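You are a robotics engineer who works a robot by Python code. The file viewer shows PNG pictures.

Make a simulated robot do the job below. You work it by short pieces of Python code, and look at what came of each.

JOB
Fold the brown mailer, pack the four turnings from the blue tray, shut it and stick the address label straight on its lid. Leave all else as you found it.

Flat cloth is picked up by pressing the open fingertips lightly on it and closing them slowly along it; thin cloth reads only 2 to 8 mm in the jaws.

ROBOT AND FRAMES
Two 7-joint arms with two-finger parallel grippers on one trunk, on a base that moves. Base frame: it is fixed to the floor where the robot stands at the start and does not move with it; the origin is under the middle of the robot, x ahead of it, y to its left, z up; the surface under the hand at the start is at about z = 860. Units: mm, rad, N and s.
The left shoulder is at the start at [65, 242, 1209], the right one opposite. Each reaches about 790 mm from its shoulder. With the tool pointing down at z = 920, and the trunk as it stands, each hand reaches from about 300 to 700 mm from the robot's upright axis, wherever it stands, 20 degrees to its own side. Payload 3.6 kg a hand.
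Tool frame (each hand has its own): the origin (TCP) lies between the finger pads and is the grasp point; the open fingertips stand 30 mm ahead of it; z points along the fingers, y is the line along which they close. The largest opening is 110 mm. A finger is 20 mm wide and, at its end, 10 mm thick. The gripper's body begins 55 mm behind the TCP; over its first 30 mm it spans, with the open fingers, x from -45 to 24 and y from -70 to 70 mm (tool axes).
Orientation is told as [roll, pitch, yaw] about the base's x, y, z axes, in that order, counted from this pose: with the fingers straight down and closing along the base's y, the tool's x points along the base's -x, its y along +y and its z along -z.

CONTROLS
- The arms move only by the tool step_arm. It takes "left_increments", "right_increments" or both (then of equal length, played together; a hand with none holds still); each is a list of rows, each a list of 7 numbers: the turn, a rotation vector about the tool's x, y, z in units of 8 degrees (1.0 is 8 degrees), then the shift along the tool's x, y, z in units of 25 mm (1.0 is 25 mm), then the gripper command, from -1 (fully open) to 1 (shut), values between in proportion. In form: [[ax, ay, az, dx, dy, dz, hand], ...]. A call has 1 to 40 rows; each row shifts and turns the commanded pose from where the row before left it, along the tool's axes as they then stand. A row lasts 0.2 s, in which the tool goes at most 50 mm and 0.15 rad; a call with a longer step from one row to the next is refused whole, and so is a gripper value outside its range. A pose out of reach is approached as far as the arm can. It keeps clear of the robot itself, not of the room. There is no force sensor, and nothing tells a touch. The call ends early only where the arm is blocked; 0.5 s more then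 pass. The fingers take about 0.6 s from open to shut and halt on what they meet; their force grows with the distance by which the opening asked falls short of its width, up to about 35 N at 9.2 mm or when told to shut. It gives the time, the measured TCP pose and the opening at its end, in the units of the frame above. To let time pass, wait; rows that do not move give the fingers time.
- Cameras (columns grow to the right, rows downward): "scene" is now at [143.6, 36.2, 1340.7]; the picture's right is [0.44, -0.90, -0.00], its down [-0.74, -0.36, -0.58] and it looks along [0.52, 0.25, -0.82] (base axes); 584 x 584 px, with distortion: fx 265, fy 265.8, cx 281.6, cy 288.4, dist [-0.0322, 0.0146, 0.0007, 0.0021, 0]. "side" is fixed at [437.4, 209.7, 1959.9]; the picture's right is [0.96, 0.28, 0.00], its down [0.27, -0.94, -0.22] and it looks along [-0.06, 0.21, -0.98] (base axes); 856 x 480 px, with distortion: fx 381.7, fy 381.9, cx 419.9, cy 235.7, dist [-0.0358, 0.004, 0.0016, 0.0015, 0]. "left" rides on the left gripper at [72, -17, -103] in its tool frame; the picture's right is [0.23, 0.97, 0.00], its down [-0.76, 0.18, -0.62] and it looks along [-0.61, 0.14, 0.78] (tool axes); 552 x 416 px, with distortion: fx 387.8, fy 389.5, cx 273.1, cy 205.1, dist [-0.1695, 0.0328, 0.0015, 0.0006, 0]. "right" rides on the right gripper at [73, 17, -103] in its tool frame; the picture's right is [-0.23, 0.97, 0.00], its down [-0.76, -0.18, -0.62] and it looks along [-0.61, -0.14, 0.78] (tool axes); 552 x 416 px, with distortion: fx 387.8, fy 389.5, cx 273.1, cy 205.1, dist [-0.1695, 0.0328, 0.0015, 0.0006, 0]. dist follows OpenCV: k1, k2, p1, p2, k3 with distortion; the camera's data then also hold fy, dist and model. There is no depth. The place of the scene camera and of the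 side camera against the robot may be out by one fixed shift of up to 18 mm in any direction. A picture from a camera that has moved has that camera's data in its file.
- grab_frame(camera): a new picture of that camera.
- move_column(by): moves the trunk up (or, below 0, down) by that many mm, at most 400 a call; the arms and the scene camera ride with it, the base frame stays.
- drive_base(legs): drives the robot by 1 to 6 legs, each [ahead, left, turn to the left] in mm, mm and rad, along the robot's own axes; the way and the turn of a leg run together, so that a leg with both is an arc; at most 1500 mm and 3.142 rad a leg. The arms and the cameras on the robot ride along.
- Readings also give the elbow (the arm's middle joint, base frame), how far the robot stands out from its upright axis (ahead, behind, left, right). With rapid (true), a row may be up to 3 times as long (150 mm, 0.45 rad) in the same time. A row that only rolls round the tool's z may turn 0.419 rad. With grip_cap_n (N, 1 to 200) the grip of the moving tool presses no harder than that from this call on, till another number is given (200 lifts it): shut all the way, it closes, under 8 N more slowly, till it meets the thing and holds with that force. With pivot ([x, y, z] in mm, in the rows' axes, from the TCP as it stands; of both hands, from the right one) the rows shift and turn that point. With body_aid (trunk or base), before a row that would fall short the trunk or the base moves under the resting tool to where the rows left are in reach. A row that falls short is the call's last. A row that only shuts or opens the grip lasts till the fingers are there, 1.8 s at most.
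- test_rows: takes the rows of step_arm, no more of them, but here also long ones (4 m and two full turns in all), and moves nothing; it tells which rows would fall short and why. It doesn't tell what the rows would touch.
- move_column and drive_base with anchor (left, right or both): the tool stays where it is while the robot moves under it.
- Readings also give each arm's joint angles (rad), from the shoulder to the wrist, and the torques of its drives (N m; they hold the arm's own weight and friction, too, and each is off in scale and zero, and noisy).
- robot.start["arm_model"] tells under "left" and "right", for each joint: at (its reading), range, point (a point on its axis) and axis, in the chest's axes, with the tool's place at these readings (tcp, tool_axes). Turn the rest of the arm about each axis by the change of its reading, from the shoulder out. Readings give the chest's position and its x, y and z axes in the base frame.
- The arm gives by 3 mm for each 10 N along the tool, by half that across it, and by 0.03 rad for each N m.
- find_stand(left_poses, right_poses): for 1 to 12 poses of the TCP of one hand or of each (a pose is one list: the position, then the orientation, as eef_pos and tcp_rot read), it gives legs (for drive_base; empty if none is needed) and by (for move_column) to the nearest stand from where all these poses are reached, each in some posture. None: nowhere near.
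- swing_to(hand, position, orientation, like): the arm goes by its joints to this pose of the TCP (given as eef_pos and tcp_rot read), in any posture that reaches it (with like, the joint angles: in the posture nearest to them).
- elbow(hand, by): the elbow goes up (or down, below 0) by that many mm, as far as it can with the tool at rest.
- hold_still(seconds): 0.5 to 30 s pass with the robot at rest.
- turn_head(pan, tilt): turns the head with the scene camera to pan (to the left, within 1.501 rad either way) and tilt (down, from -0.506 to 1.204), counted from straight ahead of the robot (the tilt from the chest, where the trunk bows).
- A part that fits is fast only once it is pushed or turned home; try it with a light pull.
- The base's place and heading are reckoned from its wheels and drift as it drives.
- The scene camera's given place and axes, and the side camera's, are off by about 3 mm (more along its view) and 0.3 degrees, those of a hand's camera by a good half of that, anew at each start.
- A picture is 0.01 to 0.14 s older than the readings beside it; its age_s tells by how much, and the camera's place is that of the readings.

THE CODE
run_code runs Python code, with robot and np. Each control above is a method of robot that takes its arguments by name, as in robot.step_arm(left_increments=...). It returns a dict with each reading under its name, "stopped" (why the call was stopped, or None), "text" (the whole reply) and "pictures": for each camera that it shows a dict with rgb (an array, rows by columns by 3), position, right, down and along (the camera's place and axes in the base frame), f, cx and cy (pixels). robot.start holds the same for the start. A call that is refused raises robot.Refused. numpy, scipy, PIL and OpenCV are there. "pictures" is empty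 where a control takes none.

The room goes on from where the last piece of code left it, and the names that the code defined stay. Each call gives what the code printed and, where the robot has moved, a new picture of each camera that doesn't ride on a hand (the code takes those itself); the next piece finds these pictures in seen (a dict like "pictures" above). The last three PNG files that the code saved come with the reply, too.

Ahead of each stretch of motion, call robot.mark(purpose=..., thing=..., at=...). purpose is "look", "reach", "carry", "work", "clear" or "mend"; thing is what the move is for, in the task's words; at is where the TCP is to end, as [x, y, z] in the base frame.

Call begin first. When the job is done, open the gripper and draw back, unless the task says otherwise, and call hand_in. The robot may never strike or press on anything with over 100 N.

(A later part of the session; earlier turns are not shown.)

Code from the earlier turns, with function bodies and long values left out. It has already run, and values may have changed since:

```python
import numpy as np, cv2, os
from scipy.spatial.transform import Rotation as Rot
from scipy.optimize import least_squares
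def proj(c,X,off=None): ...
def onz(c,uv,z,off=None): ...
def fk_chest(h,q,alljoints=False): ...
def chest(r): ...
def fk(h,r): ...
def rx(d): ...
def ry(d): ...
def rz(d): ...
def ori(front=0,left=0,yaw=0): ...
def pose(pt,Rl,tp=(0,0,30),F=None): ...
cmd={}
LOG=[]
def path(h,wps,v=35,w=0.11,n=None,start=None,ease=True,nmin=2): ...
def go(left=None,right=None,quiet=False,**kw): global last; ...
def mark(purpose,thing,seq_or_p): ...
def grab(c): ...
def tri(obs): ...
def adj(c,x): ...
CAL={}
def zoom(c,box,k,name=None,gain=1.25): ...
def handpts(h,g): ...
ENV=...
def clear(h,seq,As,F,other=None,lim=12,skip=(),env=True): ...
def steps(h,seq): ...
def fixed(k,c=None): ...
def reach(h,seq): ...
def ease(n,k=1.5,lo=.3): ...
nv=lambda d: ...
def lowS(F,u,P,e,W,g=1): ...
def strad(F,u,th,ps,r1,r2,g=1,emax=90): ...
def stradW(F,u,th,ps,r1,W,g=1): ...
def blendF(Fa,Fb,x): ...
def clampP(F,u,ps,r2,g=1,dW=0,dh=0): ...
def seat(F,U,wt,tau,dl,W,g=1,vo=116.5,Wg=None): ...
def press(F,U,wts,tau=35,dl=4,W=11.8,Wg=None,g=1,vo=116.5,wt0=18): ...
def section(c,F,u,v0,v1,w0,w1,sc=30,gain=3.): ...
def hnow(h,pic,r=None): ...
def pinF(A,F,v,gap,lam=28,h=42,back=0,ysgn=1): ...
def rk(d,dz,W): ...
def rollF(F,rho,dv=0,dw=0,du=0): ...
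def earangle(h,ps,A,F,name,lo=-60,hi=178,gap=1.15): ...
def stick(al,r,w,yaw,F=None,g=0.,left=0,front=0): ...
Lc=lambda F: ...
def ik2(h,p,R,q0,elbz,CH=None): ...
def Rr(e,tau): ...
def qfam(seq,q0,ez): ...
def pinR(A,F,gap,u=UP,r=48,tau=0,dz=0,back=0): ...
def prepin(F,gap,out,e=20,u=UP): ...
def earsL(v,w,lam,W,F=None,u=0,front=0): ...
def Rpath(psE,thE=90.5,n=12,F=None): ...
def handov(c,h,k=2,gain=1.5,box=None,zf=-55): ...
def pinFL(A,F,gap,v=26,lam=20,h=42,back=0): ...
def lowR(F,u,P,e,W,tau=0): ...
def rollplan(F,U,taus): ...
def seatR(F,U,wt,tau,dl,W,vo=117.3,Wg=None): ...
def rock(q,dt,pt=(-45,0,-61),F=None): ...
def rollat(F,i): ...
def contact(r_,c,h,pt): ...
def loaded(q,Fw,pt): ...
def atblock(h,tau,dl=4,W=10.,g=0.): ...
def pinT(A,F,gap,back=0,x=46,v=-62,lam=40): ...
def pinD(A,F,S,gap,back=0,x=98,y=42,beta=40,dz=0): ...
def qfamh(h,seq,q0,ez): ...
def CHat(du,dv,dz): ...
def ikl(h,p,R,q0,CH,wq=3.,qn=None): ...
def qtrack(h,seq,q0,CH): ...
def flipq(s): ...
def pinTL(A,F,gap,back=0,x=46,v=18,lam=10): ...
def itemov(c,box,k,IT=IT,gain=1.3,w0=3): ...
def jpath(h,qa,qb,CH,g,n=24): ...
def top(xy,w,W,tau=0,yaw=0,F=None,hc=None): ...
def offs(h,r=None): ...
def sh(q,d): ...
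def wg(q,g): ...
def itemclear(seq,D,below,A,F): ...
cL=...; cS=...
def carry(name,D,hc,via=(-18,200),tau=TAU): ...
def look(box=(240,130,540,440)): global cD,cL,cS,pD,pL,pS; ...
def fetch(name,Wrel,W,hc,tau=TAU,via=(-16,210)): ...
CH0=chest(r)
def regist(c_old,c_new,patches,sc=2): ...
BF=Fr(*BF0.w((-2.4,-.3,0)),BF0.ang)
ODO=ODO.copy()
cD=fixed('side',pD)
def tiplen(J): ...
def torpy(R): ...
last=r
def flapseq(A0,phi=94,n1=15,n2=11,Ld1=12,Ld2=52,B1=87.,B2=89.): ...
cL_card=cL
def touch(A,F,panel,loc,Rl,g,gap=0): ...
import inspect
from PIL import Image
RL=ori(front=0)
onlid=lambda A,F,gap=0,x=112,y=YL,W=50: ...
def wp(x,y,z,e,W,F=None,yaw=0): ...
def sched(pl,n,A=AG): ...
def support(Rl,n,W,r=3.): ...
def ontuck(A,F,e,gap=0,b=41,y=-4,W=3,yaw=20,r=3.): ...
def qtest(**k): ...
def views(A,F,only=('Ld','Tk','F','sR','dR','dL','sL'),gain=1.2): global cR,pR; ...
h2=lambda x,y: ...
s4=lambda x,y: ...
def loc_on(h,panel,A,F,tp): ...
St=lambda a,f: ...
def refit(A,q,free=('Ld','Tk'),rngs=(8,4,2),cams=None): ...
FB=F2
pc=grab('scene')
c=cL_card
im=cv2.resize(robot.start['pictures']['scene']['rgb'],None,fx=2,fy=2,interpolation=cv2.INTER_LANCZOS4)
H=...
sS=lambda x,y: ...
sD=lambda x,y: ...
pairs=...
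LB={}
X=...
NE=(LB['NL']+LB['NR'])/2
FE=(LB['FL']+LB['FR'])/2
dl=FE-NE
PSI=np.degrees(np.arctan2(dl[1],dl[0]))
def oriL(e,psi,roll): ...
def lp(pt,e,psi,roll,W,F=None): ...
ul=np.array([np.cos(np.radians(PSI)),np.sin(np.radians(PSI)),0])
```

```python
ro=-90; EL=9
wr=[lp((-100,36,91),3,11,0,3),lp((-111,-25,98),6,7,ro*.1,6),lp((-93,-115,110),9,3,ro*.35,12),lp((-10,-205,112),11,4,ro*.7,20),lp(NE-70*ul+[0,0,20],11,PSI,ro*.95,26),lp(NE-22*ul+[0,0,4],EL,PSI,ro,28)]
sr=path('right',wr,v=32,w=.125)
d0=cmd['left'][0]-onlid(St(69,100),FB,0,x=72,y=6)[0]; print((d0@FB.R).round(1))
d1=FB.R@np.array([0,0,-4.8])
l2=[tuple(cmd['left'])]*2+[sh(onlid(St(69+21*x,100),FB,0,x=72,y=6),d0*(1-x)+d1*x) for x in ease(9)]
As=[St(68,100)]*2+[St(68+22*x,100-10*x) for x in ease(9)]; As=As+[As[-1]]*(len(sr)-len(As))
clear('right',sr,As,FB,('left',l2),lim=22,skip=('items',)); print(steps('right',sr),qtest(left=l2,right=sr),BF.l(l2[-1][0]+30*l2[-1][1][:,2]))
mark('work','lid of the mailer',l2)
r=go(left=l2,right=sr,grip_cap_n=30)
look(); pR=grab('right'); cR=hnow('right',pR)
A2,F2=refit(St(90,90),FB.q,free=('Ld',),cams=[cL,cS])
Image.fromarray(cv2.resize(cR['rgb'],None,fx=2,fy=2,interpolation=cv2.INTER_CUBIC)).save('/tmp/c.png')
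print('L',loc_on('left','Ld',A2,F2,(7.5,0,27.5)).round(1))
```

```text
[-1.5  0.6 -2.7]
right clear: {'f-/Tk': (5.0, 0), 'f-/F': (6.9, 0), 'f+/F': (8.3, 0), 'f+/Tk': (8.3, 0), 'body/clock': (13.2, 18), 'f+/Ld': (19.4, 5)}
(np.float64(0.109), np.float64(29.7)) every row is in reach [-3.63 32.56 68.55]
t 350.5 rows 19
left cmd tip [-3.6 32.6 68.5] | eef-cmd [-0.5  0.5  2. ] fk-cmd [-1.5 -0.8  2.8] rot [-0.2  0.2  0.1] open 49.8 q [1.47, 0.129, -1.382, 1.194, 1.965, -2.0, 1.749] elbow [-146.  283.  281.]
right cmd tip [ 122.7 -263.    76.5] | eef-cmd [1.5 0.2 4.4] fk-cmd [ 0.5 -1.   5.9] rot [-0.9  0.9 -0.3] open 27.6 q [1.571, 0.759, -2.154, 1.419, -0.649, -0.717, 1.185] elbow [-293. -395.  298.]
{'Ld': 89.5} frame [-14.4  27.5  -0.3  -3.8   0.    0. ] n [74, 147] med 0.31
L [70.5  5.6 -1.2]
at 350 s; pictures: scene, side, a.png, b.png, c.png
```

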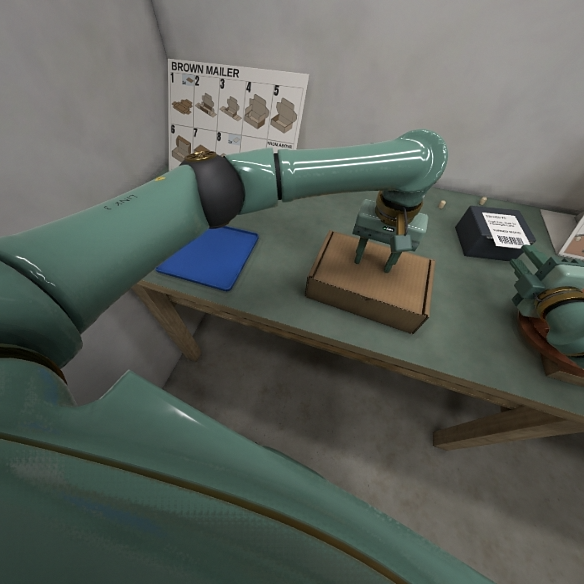

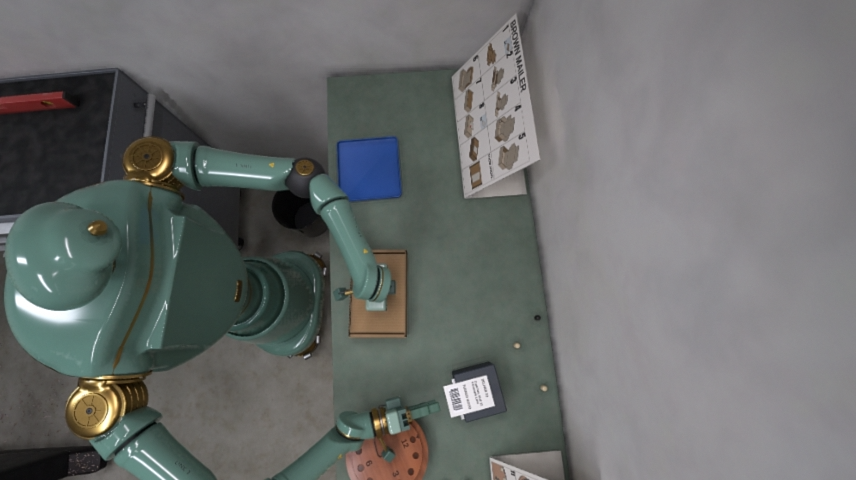

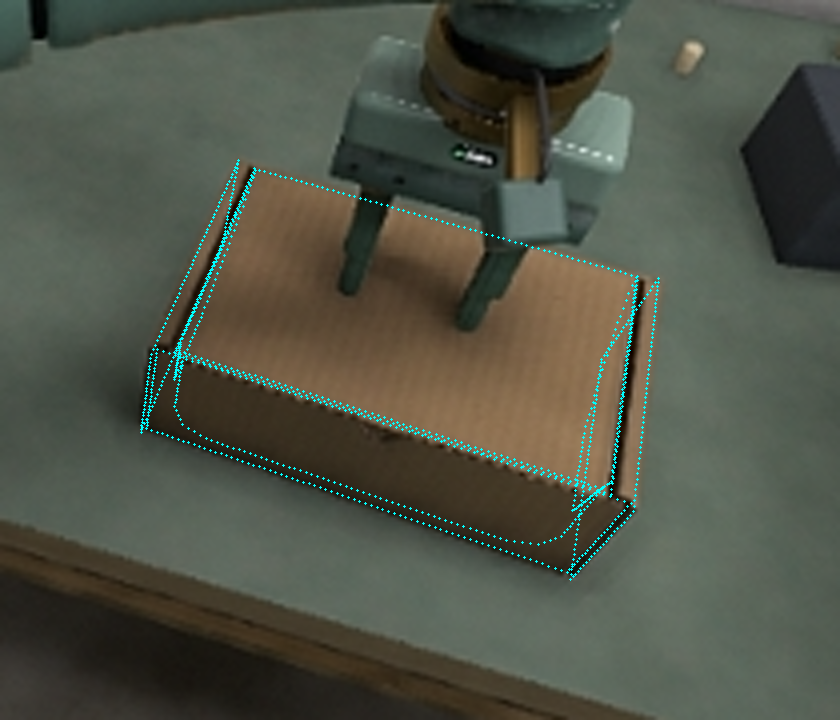

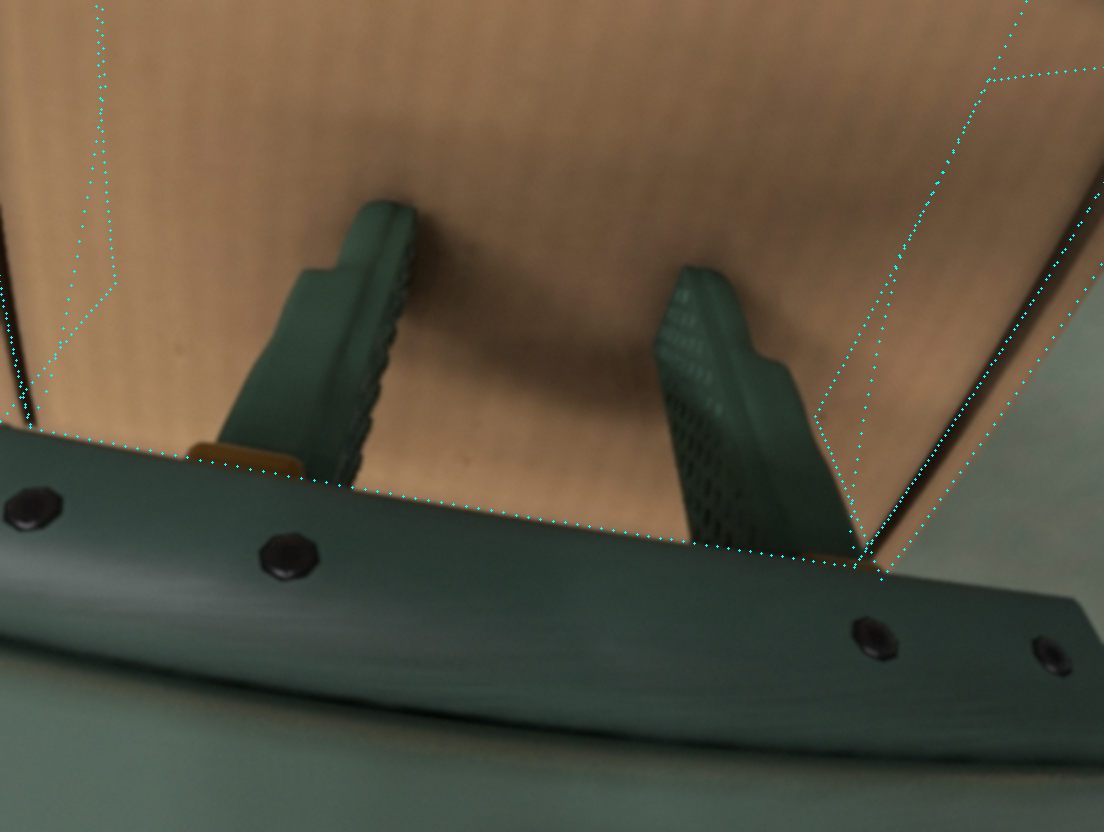

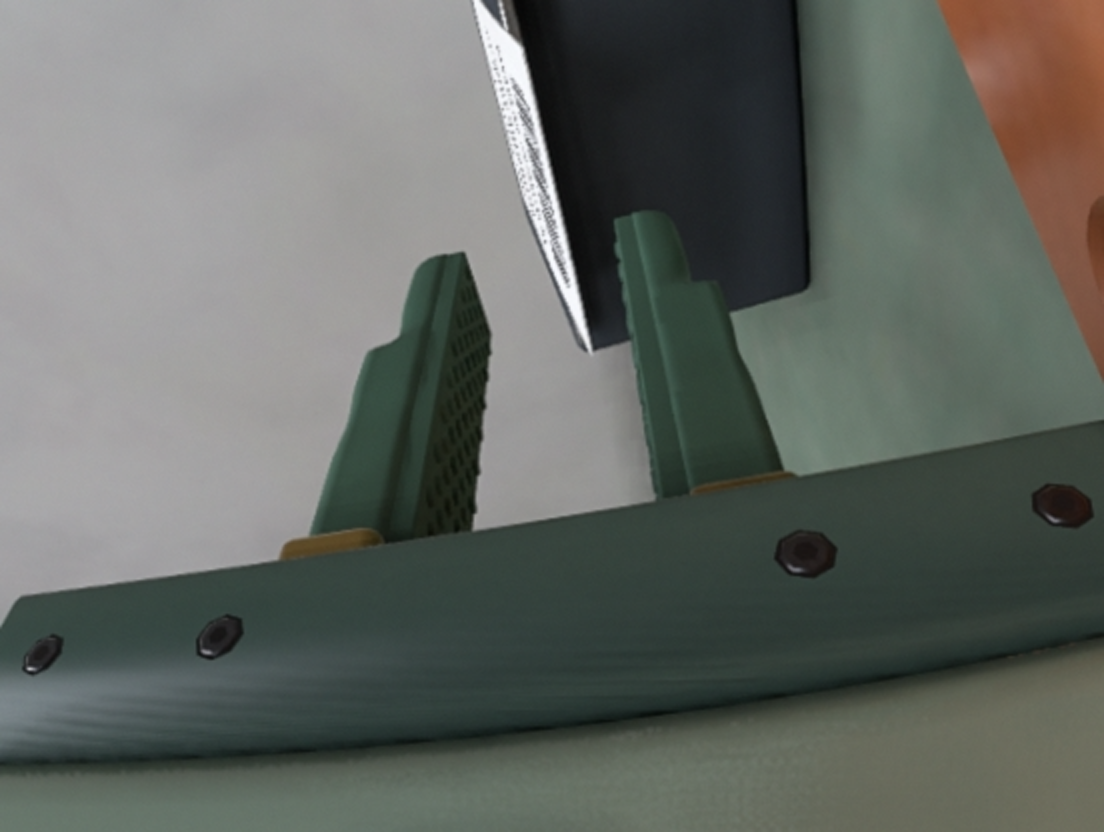

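```python
print(last['text'][:2500])
zoom(cS,(464,210,584,400),5,'/tmp/a.png',1.3)
zoom(cD,(300,370,480,480),6,'/tmp/b.png',1.2)
pa,Ra=fk('right',last); print(BF.l(pa+30*Ra[:,2]))
for nm,q in handpts('right',28).items():
    X=BF.l(pa+q@Ra.T); print(nm,X[:,2].min().round(1),ENV['clock'](X).min().round(1))
for (rr,cc) in LOG[-6:]:
    print(rr['time_s'],np.round(chest(rr)[0],1),rr['right_joint torques'] if 'right_joint torques' in rr else [k for k in rr if 'torq' in k])
```

```text
time_s: 350.5
left_eef_pos: [314.5, 254.9, 962.0]
left_tcp_rot: [-0.003, 0.003, 0.276]
left_gripper_width: 49.8
left_joint angles: [1.47, 0.129, -1.382, 1.194, 1.965, -2.0, 1.749]
left_joint torques: [14.99, -0.2, 4.43, 1.84, 0.31, -0.03, 0.04]
left_elbow: [96.6, 442.8, 1143.0]
right_eef_pos: [509.0, 4.9, 947.1]
right_tcp_rot: [-1.396, 0.013, 2.08]
right_gripper_width: 27.6
right_joint angles: [1.571, 0.759, -2.154, 1.419, -0.649, -0.717, 1.185]
right_joint torques: [8.23, 2.73, 0.9, -1.36, 0.45, 0.32, 0.03]
right_elbow: [186.7, -245.1, 1159.5]
left joints allow a turn about the tool's z of: [4.887, -1.745]
right joints allow a turn about the tool's z of: [5.585, -4.538]
trunk travel left (down, up): [-322.0, 441.0]
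robot x, y, heading: [-208.8, 112.0, 0.222]
stands out: [711.0, 323.0, 325.0, 515.0]
chest position: [-165.7, 123.3, 1210.4]
chest axes: [[0.967, 0.2208, -0.1268], [-0.2226, 0.9749, -0.0005], [0.1235, 0.0287, 0.9919]]
head pan, tilt: [0.45, 0.955]
[ 123.1  -264.18   81.91]
f+ 58.1 51.7
f- 95.6 90.8
body 44.2 20.5
wrist 67.3 38.9
cam 69.1 40.1
336.0 [-164.1  123.5 1208.1] [9.72, 0.75, 4.26, 0.06, -0.68, -0.37, -0.1]
339.0 [-163.2  124.5 1208.7] [9.67, 1.29, 4.45, 1.43, -0.42, -0.55, -0.07]
341.3 [-163.5  125.  1210.4] [9.94, 0.45, 4.25, 1.86, -0.78, -0.45, -0.09]
343.9 [-162.9  124.  1209.5] [10.32, 0.12, 5.63, 1.1, -0.88, -0.94, -0.06]
345.7 [-163.3  123.3 1208.5] [11.23, 0.45, 5.81, 1.84, -1.23, -1.23, -0.09]
350.5 [-165.7  123.3 1210.4] [8.23, 2.73, 0.9, -1.36, 0.45, 0.32, 0.03]
at 350 s; pictures: a.png, b.png
```

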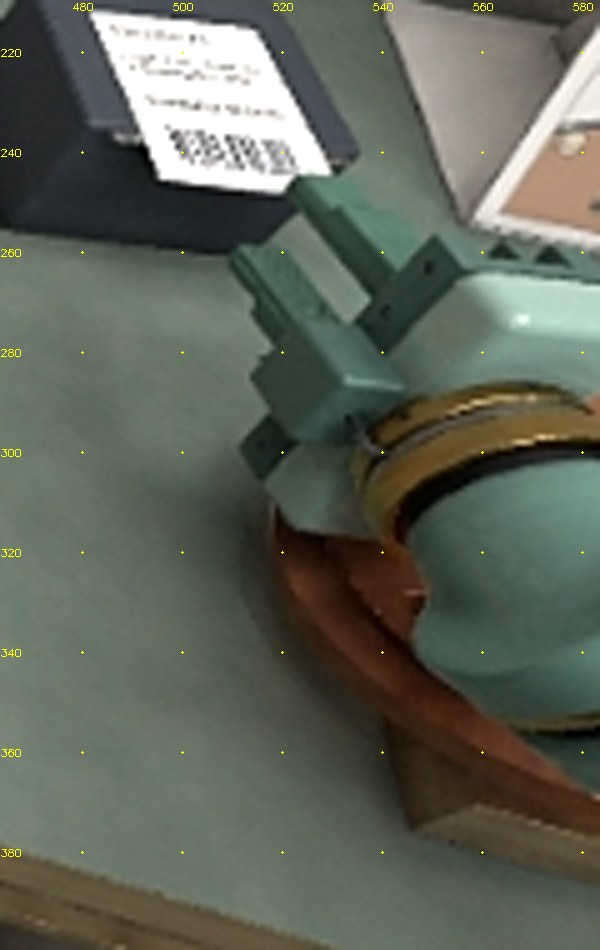

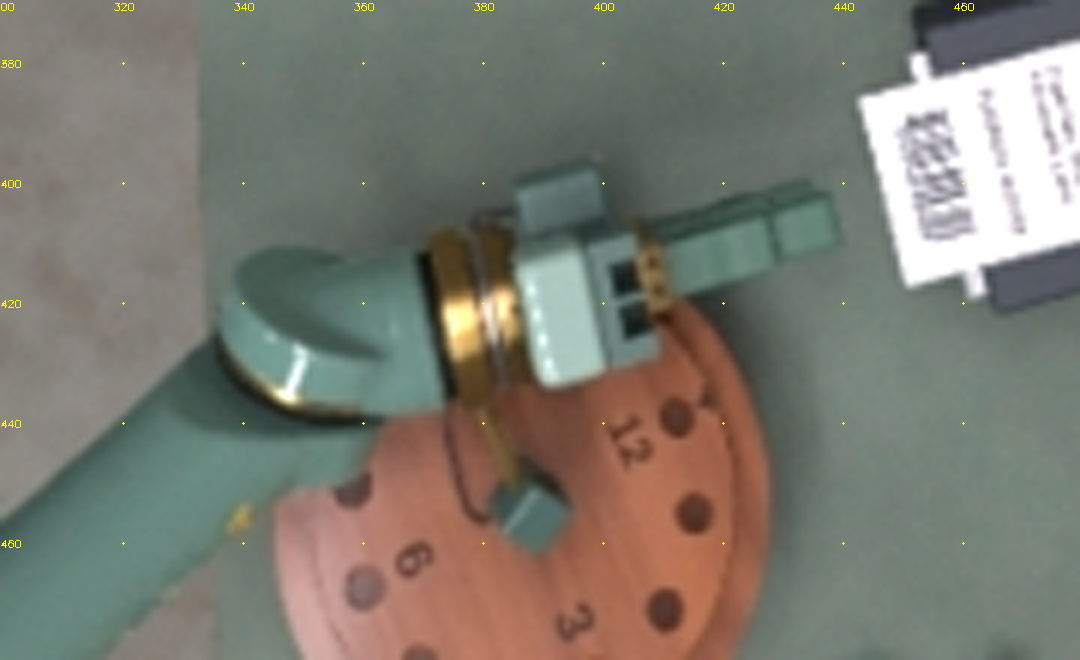

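```python
cD0=dict(cD); cD0['rgb']=robot.start['pictures']['side']['rgb']
a=zoom(cD0,(310,390,450,480),6,None,1.2); b=zoom(cD,(310,390,450,480),6,None,1.2)
Image.fromarray(np.vstack([a,b])).save('/tmp/a.png')
cSp=fixed('scene',pc)
zoom(cSp,(504,280,584,390),9,'/tmp/b.png',1.3)
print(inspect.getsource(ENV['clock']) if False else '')
cp,cR_=chest(last); a_,b_,J=fk_chest('right',last['right_joint angles'],True)
for j,(pt,ax) in enumerate(J): print(j+1,BF.l(cp+cR_@pt).round(0),((cR_@ax)@BF.R).round(2))
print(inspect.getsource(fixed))
```

```text
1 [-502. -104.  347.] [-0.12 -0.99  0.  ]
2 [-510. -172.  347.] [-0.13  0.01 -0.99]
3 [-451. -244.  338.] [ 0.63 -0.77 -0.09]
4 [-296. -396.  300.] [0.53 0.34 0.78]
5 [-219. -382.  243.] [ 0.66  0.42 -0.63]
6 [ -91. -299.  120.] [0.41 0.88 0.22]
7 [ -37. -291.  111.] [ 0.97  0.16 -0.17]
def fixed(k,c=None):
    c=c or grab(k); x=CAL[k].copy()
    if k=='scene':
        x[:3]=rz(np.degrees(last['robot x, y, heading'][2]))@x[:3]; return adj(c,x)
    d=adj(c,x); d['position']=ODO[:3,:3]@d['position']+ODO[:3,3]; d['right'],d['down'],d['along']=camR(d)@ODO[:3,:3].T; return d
at 350 s; pictures: a.png, b.png
```

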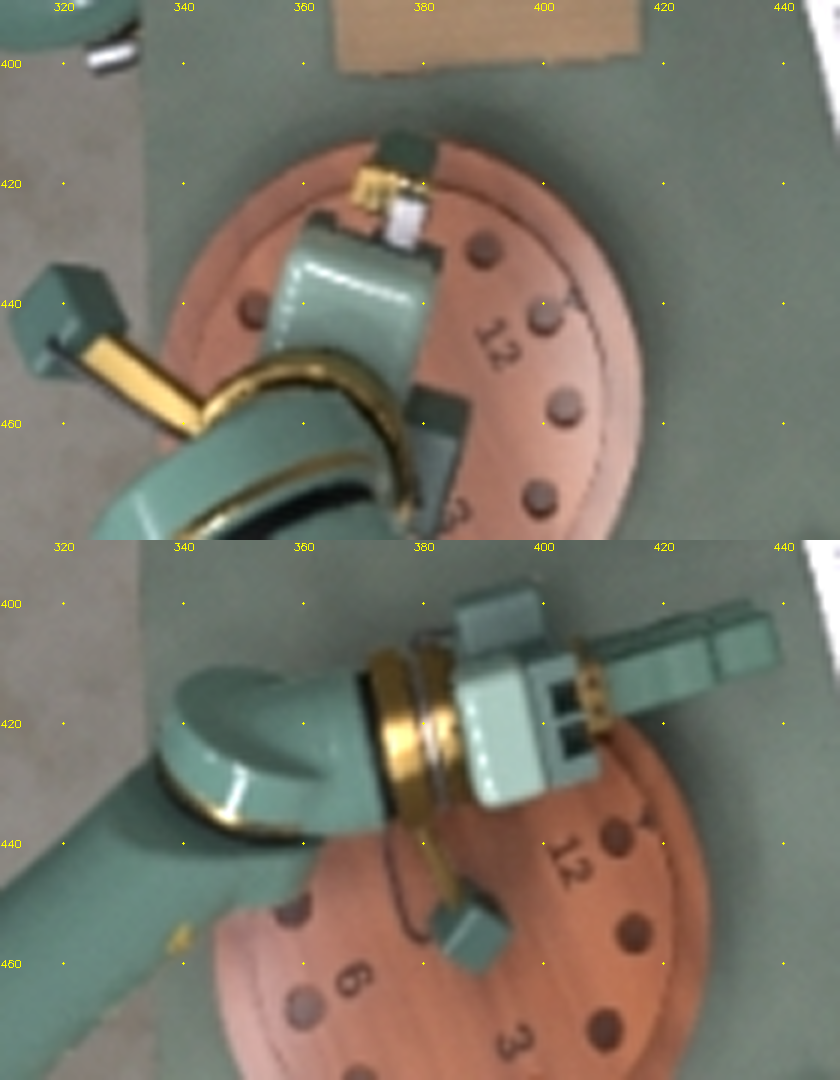

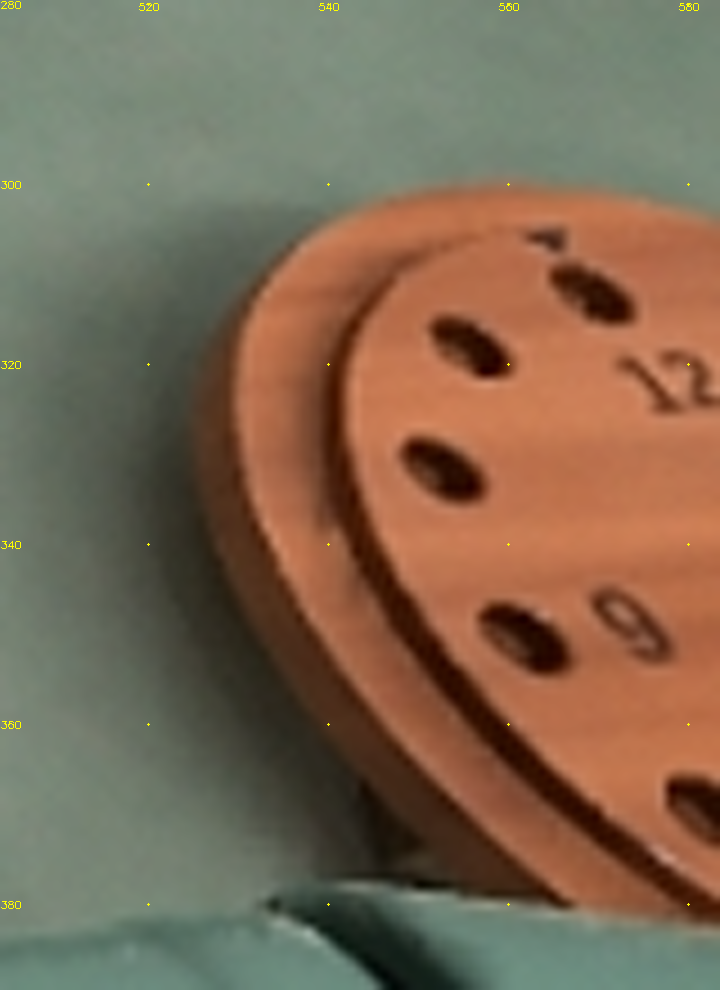

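```python
s9=lambda x,y:np.array([x/9-.5+504,y/9-.5+280]); d6=lambda x,y:np.array([x/6-.5+310,y/6-.5+390])
for nm,a,b in (('12',s9(592,294),d6(546,316)),('11',s9(471,347),d6(484,249))):
    X=tri([(cSp,a),(cD,b)]); print(nm,BF.l(X).round(1),np.linalg.norm(proj(cSp,X[None])[0]-a).round(2))
# start pictures
S0=robot.start['pictures']['scene']; c0=adj(S0,CAL['scene']); d0_=adj(robot.start['pictures']['side'],CAL['side'])
HO={}
for nm,a,b in (('12',(836,636),d6(546,316)),('11',(810,655),d6(484,249)),('1',(873,633),d6(565,407)),('2',(913,649),d6(540,498))):
    a=np.array(a)/2-.25; X=tri([(c0,a),(d0_,b)]); Xn=ODO[:3,:3]@X+ODO[:3,3]; HO[nm]=BF.l(Xn); print(nm,HO[nm].round(1),np.linalg.norm(proj(c0,X[None])[0]-a).round(2))
Image.fromarray(np.clip(cv2.resize(S0['rgb'][290:430,370:520],None,fx=7,fy=7,interpolation=cv2.INTER_CUBIC)*1.4,0,255).astype(np.uint8)).save('/tmp/a.png')
zoom(cS,(494,270,584,390),9,'/tmp/b.png',1.8)
Image.fromarray(cv2.resize(cR['rgb'][:,380:],None,fx=2,fy=2,interpolation=cv2.INTER_CUBIC)).save('/tmp/c.png')
```

```text
12 [  20.7 -352.8   48. ] 0.05
11 [  -3.7 -324.1   49.3] 0.08
12 [  20.5 -353.4   47.5] 0.31
11 [  -3.8 -324.3   49.9] 0.15
1 [  26.2 -388.8   49.2] 0.27
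2 [  13.3 -423.6   47.7] 0.31
at 350 s; pictures: a.png, b.png, c.png
```

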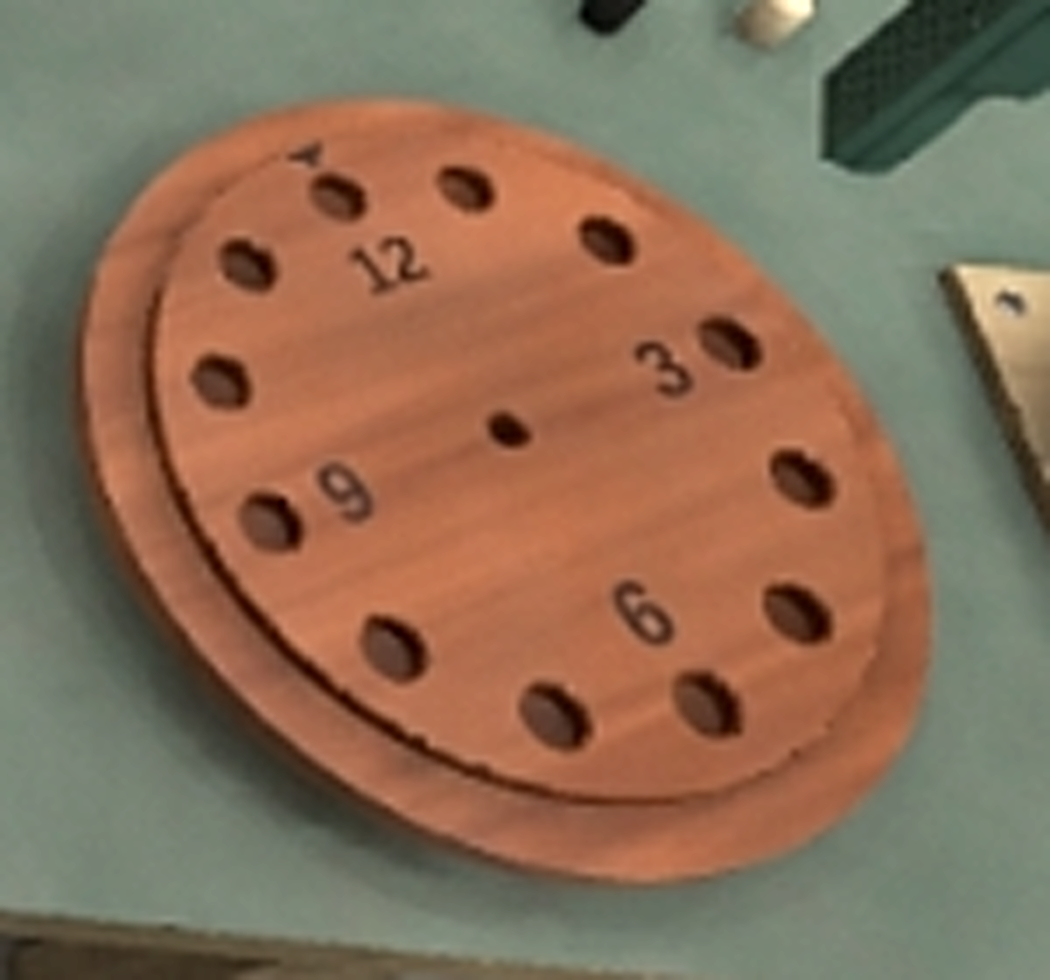

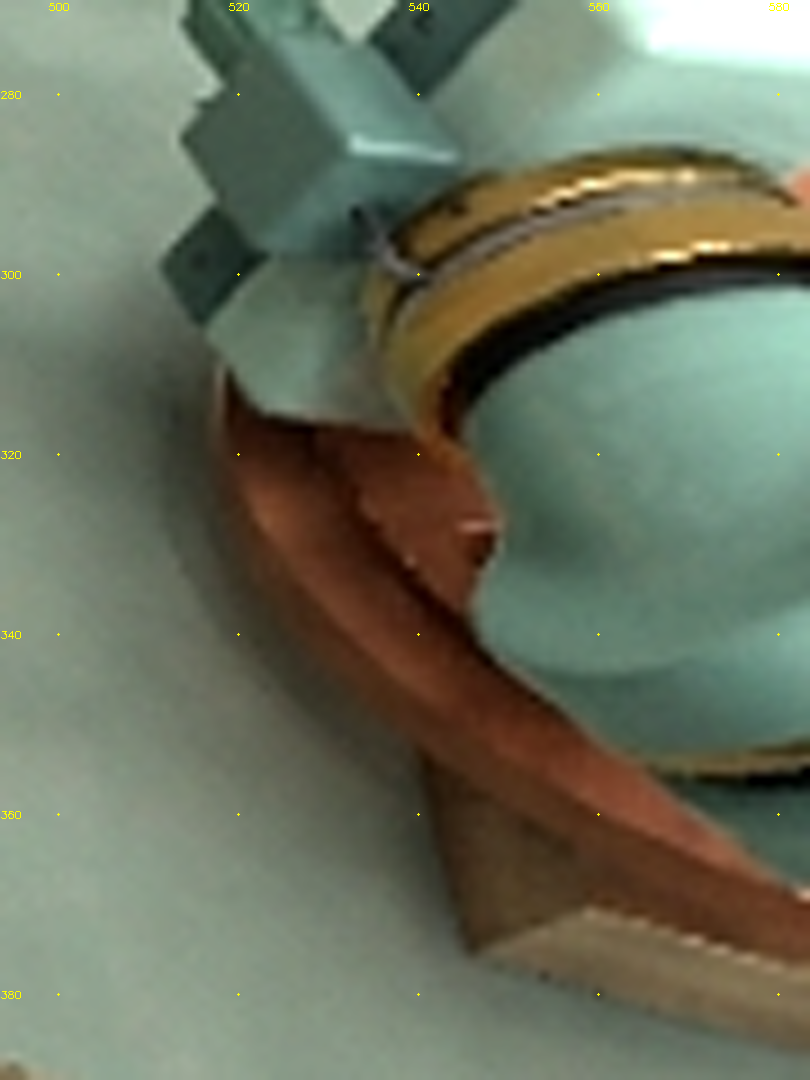

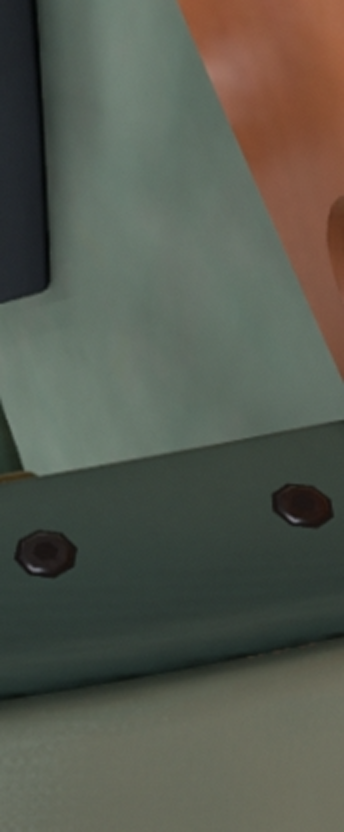

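```python
hs={'12':(338,197),'1':(466,188),'2':(608,240),'3':(729,342),'4':(802,479),'5':(798,614),'6':(707,704),'7':(556,716),'8':(394,649),'9':(271,521),'10':(220,381),'11':(248,265)}
P=np.array([BF.l(ODO[:3,:3]@onz(c0,np.array([[x/7-.5+370,y/7-.5+290]]),BF.w((0,0,48.5))[2])[0]+ODO[:3,3]) for x,y in hs.values()])
CC0=P.mean(0); print('centre',CC0.round(1),'r',np.linalg.norm(P-CC0,axis=1).round(1))
ang0=np.mean([(np.degrees(np.arctan2(*(P[i]-CC0)[[1,0]]))+30*i+180)%360-180 for i in range(12)]); RH=np.linalg.norm(P-CC0,axis=1).mean(); print(ang0,RH)
hole=lambda i:np.array([RH*np.cos(np.radians(ang0-30*i)),RH*np.sin(np.radians(ang0-30*i)),0])
def fitclock(obs,x0=np.zeros(6),free=range(6)):
    free=list(free)
    def f(y):
        x=np.array(x0,float); x[free]=y
        Rm=Rot.from_rotvec(np.radians(x[3:])).as_matrix()
        return np.concatenate([proj(c,BF.w(CC0+x[:3]+Rm@hole(i))[None])[0]-px for c,i,px in obs])
    r=least_squares(f,np.array(x0,float)[free]); print('shift/rot',r.x.round(1),'res',np.hypot(*r.fun.reshape(-1,2).T).round(2)); return r.x
ob=[(cD,0,d6(617,297)),(cD,1,d6(634,393)),(cD,2,d6(604,490)),(cD,6,d6(303,467)),(cD,7,d6(291,368))]
fitclock(ob); fitclock(ob,free=(0,1,3,4,5)); fitclock(ob,free=(0,1,5))
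rim=[(80,380),(110,235),(230,120),(380,97),(560,135),(760,280),(890,450),(930,620),(870,790),(650,882),(450,845),(250,715),(130,550)]
for w in (36,40,44):
    X=np.array([BF.l(ODO[:3,:3]@onz(c0,np.array([[x/7-.5+370,y/7-.5+290]]),BF.w((0,0,w))[2])[0]+ODO[:3,3]) for x,y in rim]); print(w,np.linalg.norm((X-CC0)[:,:2],axis=1).round(0))
```

```text
centre [ -43.9 -383.6   48.5] r [70.6 70.4 70.4 70.6 70.7 71.1 70.9 70.4 70.7 70.4 71.  70.9]
25.069794441819983 70.67337480700705
shift/rot [ 30.3  15.3  23.6 -10.7   3.9  -3.6] res [0.06 0.12 0.06 0.05 0.05]
shift/rot [ 28.2   8.  -19.7   4.9  -3.3] res [0.59 0.58 0.38 0.62 0.75]
shift/rot [27.6  7.4 -2.8] res [1.21 0.77 1.01 1.33 0.79]
36 [102. 104. 106. 106. 108. 104. 106. 105. 104. 103. 102. 102. 101.]
40 [104. 104. 105. 104. 104. 100. 102. 103. 103. 103. 104. 104. 103.]
44 [105. 104. 104. 101. 101.  96.  99. 100. 102. 104. 106. 106. 105.]
at 350 s; pictures: none, as the robot has not moved
```

```python
FB=F2; AG=dict(A2,Tk=90)
tipR=NE-24*ul+[0,0,9]
sr=path('right',[lp(tipR,21,PSI,ro,28)],v=5,w=.035,n=7)
sl=path('left',[(*pose((4,8,90),RL,F=FB),48.),(*pose((-5,22,150),RL,F=FB),40.)],v=14,n=7)
print(qtest(left=sl,right=sr))
mark('mend','clock face (lift the hand off it)',sr)
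r=go(left=sl,right=sr,grip_cap_n=30)
print(last['right_joint torques'])
look(); pR=grab('right'); cR=hnow('right',pR)
zoom(cD,(310,390,450,480),6,'/tmp/a.png',1.2)
zoom(cS,(290,200,584,400),4,'/tmp/b.png',1.3)
Image.fromarray(cv2.resize(cR['rgb'],None,fx=2,fy=2,interpolation=cv2.INTER_CUBIC)).save('/tmp/c.png')
```

```text
every row is in reach
t 352.9 rows 7
left cmd tip [-17.9  49.7 149.7] | eef-cmd [ 2.3  0.2 -0.9] fk-cmd [ 2.2 -0.7 -0. ] rot [ 0.1  0.1 -0.1] open 40.3 q [1.623, 0.211, -1.377, 1.344, 2.201, -2.147, 1.911] elbow [-136.  311.  328.]
right cmd tip [ 120.7 -263.3   81.5] | eef-cmd [-0.9 -0.4  0.5] fk-cmd [ 0.3 -0.5  1. ] rot [-0.3  0.2  0. ] open 27.6 q [1.702, 0.777, -2.204, 1.491, -0.333, -0.508, 0.846] elbow [-296. -402.  332.]
[12.8, 1.31, 4.75, -1.82, -0.17, -0.59, -0.01]
at 353 s; pictures: scene, side, a.png, b.png, c.png
```

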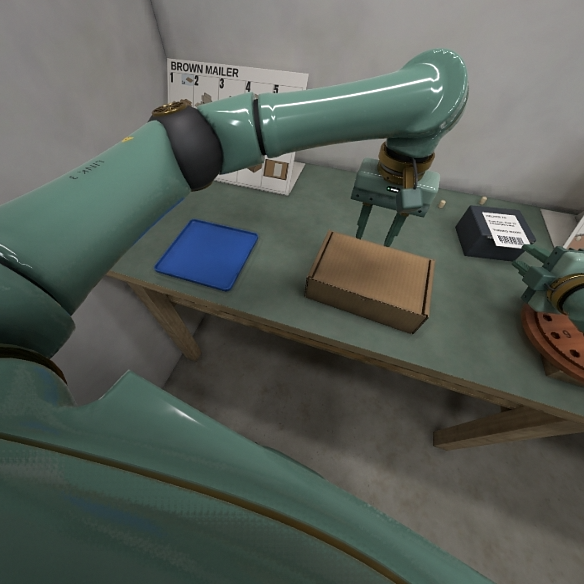

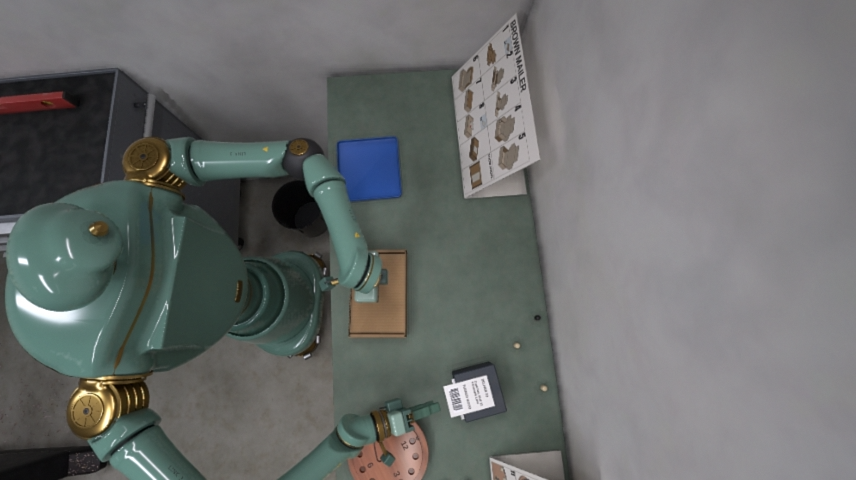

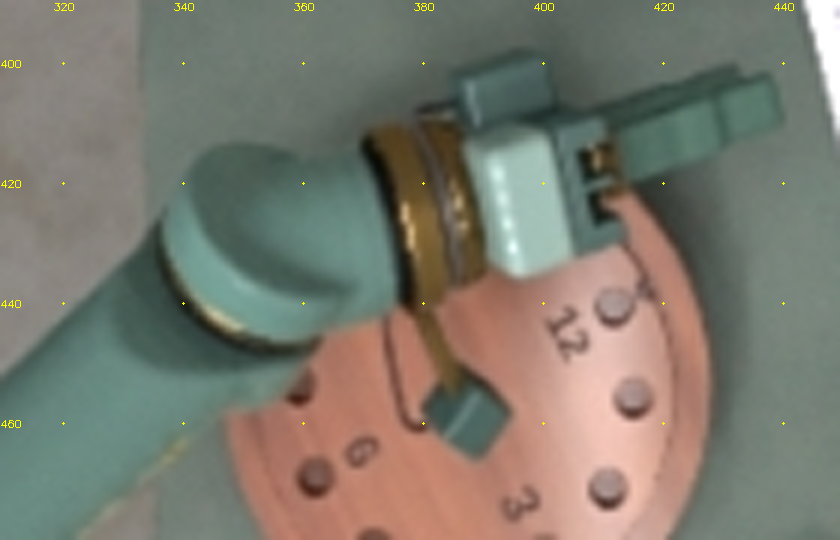

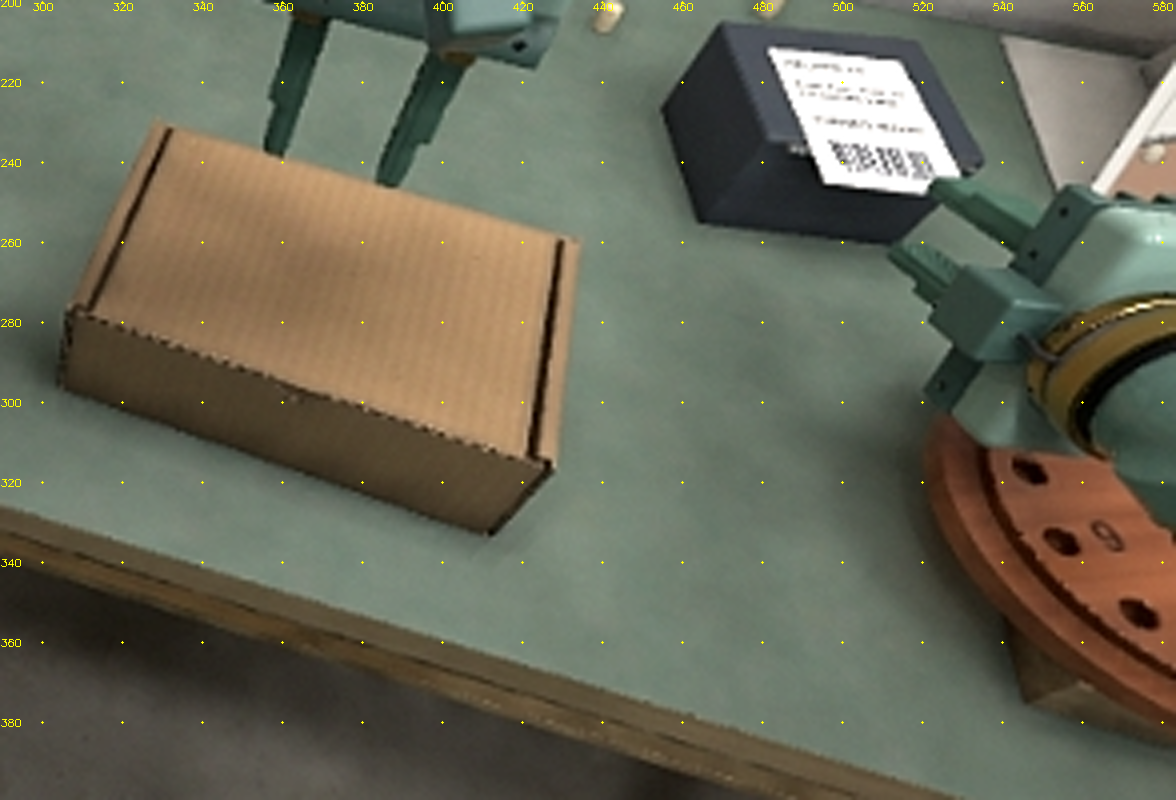

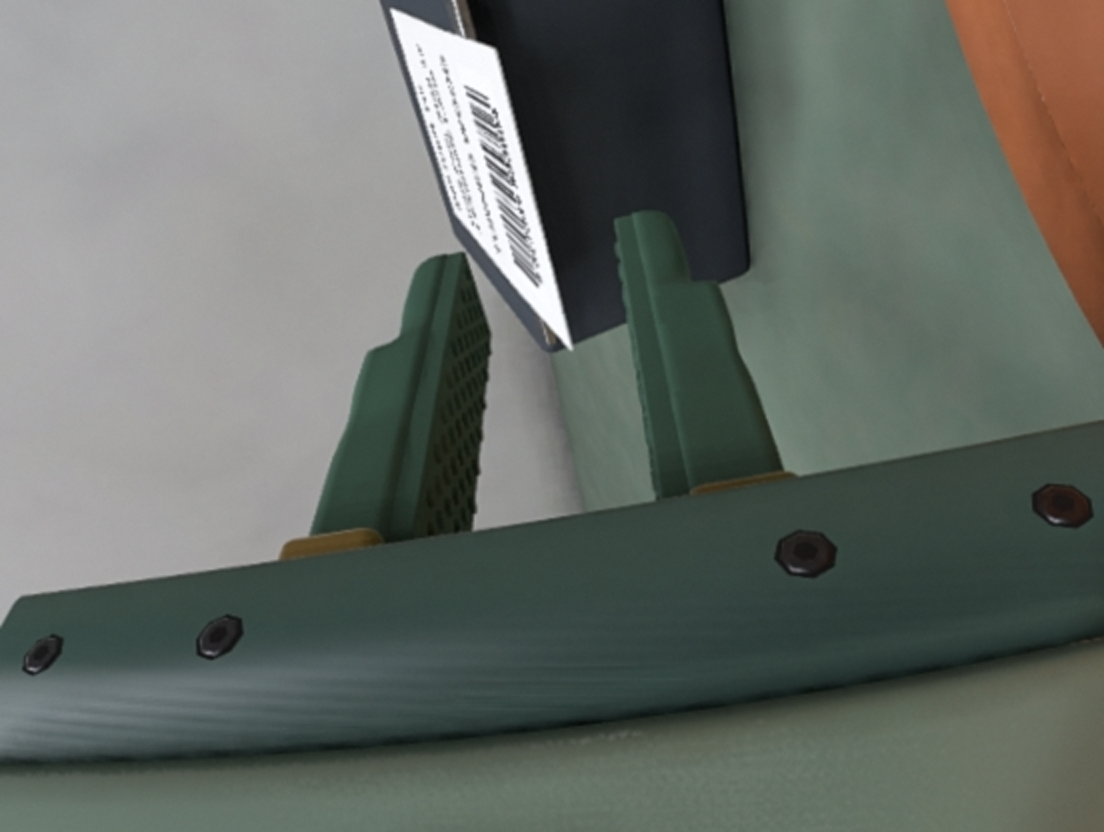

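```python
s4b=lambda x,y:np.array([x/4-.5+290,y/4-.5+200])
ob=[(cD,0,d6(613,306)),(cD,1,d6(633,397)),(cD,2,d6(608,488)),(cD,6,d6(316,477)),(cS,10,s4b(1030,471)),(cS,9,s4b(1064,541)),(cS,8,s4b(1139,613))]
xc=fitclock(ob); xc=fitclock(ob,free=(0,1,5)); CC1=CC0+[xc[0],xc[1],0]; print(CC1)
def clockenv(C):
    def f(X):
        d=np.linalg.norm(X[:,:2]-C[:2],axis=1); o=[]
        for r_,h_ in ((105,41),(90,49)):
            a=d-r_; b=X[:,2]-h_; o.append(np.where((a>0)&(b>0),np.hypot(a,b),np.maximum(a,b)))
        return np.minimum(*o)
    return f
ENV['clock']=clockenv(CC1)
obsL={'NL':h2(572,351),'NR':h2(497,50),'FR':h2(391,9),'FL':h2(455,216)}
for k,uv in obsL.items():
    X=tri([(cR,uv),(cD,pairs[k][1])]); X3=tri([(cR,uv),(cD,pairs[k][1]),(cS,pairs[k][0])]); print(k,BF.l(X).round(1),BF.l(X3).round(1),LB[k].round(1),(proj(cR,BF.w(LB[k])[None])[0]-uv).round(1))
for e in (8,12,16,20):
  for ps in (10,0,-10,-15):
    q=lp(NE+17*ul,e,ps,ro,24); o={}
    for nm,pt in handpts('right',24).items():
        if nm=='body': pt=pt*[1,57/53,1]
        o[nm]=round(float(ENV['clock'](BF.l(q[0]+pt@q[1].T)).min()),1)
    print(e,ps,o)
```

```text
shift/rot [29.   4.6  1.4  0.1 -0.2 -1. ] res [0.13 0.09 0.04 0.16 0.13 0.28 0.25]
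shift/rot [29.3  3.8 -1.1] res [0.35 0.32 0.24 0.11 0.33 0.54 0.33]
[ -14.54 -379.76   48.5 ]
NL [ 138.8 -222.5   74.1] [ 138.7 -222.2   73.2] [ 137.1 -220.8   72.8] [7.  7.8]
NR [ 151.1 -297.5   74.8] [ 151.2 -297.2   74. ] [ 151.6 -297.6   72.3] [ 5.1 -2.9]
FR [ 264.7 -277.1   74.9] [ 264.6 -277.1   74.5] [ 265.2 -277.4   73.3] [ 1.6 -1.9]
FL [ 251.5 -202.4   75.1] [ 251.7 -201.9   74.4] [ 251.7 -201.6   73.4] [2.6 0.5]
8 10 {'f+': 33.3, 'f-': 64.4, 'body': -8.1, 'wrist': 3.0, 'cam': 4.2}
8 0 {'f+': 41.8, 'f-': 69.3, 'body': 0.1, 'wrist': 12.9, 'cam': 4.2}
8 -10 {'f+': 53.3, 'f-': 76.5, 'body': 23.4, 'wrist': 30.1, 'cam': 4.2}
8 -15 {'f+': 59.9, 'f-': 81.0, 'body': 35.7, 'wrist': 41.1, 'cam': 4.2}
12 10 {'f+': 36.2, 'f-': 70.1, 'body': -4.2, 'wrist': 15.6, 'cam': 14.0}
12 0 {'f+': 44.2, 'f-': 74.6, 'body': 2.9, 'wrist': 24.3, 'cam': 14.0}
12 -10 {'f+': 55.2, 'f-': 81.3, 'body': 23.6, 'wrist': 39.7, 'cam': 14.0}
12 -15 {'f+': 61.6, 'f-': 85.4, 'body': 35.8, 'wrist': 47.6, 'cam': 14.0}
16 10 {'f+': 40.2, 'f-': 75.9, 'body': 2.7, 'wrist': 27.3, 'cam': 22.7}
16 0 {'f+': 47.5, 'f-': 80.0, 'body': 10.4, 'wrist': 35.9, 'cam': 22.7}
16 -10 {'f+': 57.9, 'f-': 86.2, 'body': 26.5, 'wrist': 47.6, 'cam': 22.7}
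16 -15 {'f+': 64.1, 'f-': 90.0, 'body': 37.2, 'wrist': 55.1, 'cam': 22.7}
20 10 {'f+': 44.9, 'f-': 81.6, 'body': 10.5, 'wrist': 37.2, 'cam': 31.4}
20 0 {'f+': 51.6, 'f-': 85.4, 'body': 17.1, 'wrist': 45.2, 'cam': 31.4}
20 -10 {'f+': 61.3, 'f-': 91.1, 'body': 30.6, 'wrist': 56.2, 'cam': 31.4}
20 -15 {'f+': 67.1, 'f-': 94.6, 'body': 39.6, 'wrist': 63.1, 'cam': 31.4}
at 353 s; pictures: none, as the robot has not moved
```

```python
NE=np.array([144.9,-259.9,74.4])
def oriP(e,dl,psi): return rz(psi)@ry(e)@rz(-dl)@rx(ro)@ori(front=90)
def lq(pt,e,dl,psi,W,F=None): return (*pose(pt,oriP(e,dl,psi),F=F or BF),float(W))
def clk(q):
    o={}
    for nm,pt in handpts('right',q[2]).items():
        if nm=='body': pt=pt*[1,57/53,1]
        o[nm]=round(float(ENV['clock'](BF.l(q[0]+pt@q[1].T)).min()),1)
    return o
for e,dl in ((14,10),(14,14),(14,18),(16,14),(18,10),(12,18)):
    g_=lq(NE+17*ul+[0,0,2],e,dl,PSI,24)
    s=path('right',[lq(NE-8*ul+[0,0,6],e+3,dl*.8,PSI,26),g_,lq(NE+30*ul+[0,0,50],28,dl,PSI,0),lq((60,-130,150),20,dl,3,0),lq((-40,-20,130),15,dl,0,0,FB),lq((-40,-20,90),9,dl,0,0,FB),lq((-85,-20,95),9,dl,0,8,FB)],v=30)
    print(e,dl,clk(g_),qtest(right=s)[:200])
```

```text
14 10 {'f+': 47.8, 'f-': 80.9, 'body': 9.9, 'wrist': 33.1, 'cam': 25.1} every row is in reach
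14 14 {'f+': 51.2, 'f-': 83.3, 'body': 13.8, 'wrist': 38.9, 'cam': 25.9} every row is in reach
14 18 {'f+': 55.1, 'f-': 85.9, 'body': 19.7, 'wrist': 43.4, 'cam': 26.7} every row is in reach
16 14 {'f+': 53.0, 'f-': 86.0, 'body': 17.1, 'wrist': 43.4, 'cam': 30.8} every row is in reach
18 10 {'f+': 51.8, 'f-': 86.6, 'body': 16.8, 'wrist': 43.8, 'cam': 34.6} every row is in reach
12 18 {'f+': 53.7, 'f-': 83.2, 'body': 17.5, 'wrist': 39.0, 'cam': 21.7} every row is in reach
at 353 s; pictures: scene, side
```

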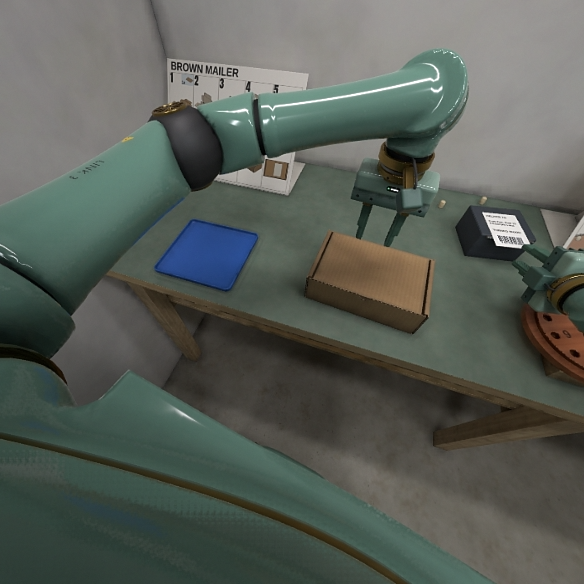

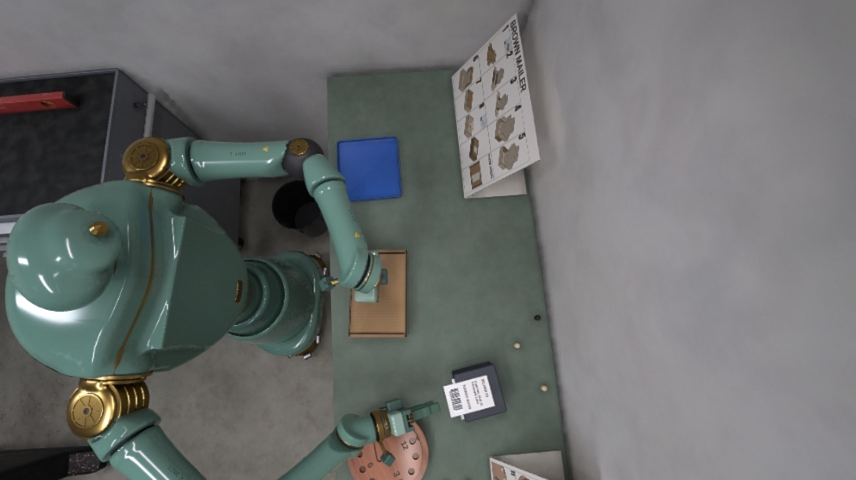

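```python
EL,DL=16,14
gq=lq(NE+17*ul+[0,0,1.5],EL,DL,PSI,22)
sr=path('right',[lq(NE-6*ul+[0,0,3.5],19.5,10,PSI,26),gq],v=12,w=.06)
print(len(sr),[min(clk(q).values()) for q in sr])
clear('right',sr,None,FB,lim=12,skip=('items',))
sr=sr+[wg(gq,0)]
mark('reach','address label',sr)
r=go(right=sr,grip_cap_n=30)
look(); pR=grab('right'); cR=hnow('right',pR)
zoom(cD,(400,350,520,440),8,'/tmp/a.png',1.0)
zoom(cS,(444,190,584,320),7,'/tmp/b.png',1.2)
Image.fromarray(cv2.resize(cR['rgb'],None,fx=2,fy=2,interpolation=cv2.INTER_CUBIC)).save('/tmp/c.png')
```

```text
7 [9.3, 8.6, 10.9, 12.8, 13.5, 15.6, 16.7]
right clear: {'f+/label': (1.8, 6), 'f-/label': (10.8, 6)}
t 355.4 rows 8
right cmd tip [ 161.7 -257.    75.9] | eef-cmd [-0.3  0.4  4.7] fk-cmd [0.3 0.2 4.2] rot [ 0.1 -0.4  0.2] open 0.0 q [1.59, 0.59, -2.122, 1.328, -0.042, -0.84, 0.792] elbow [-256. -355.  300.]
at 355 s; pictures: scene, side, a.png, b.png, c.png
```

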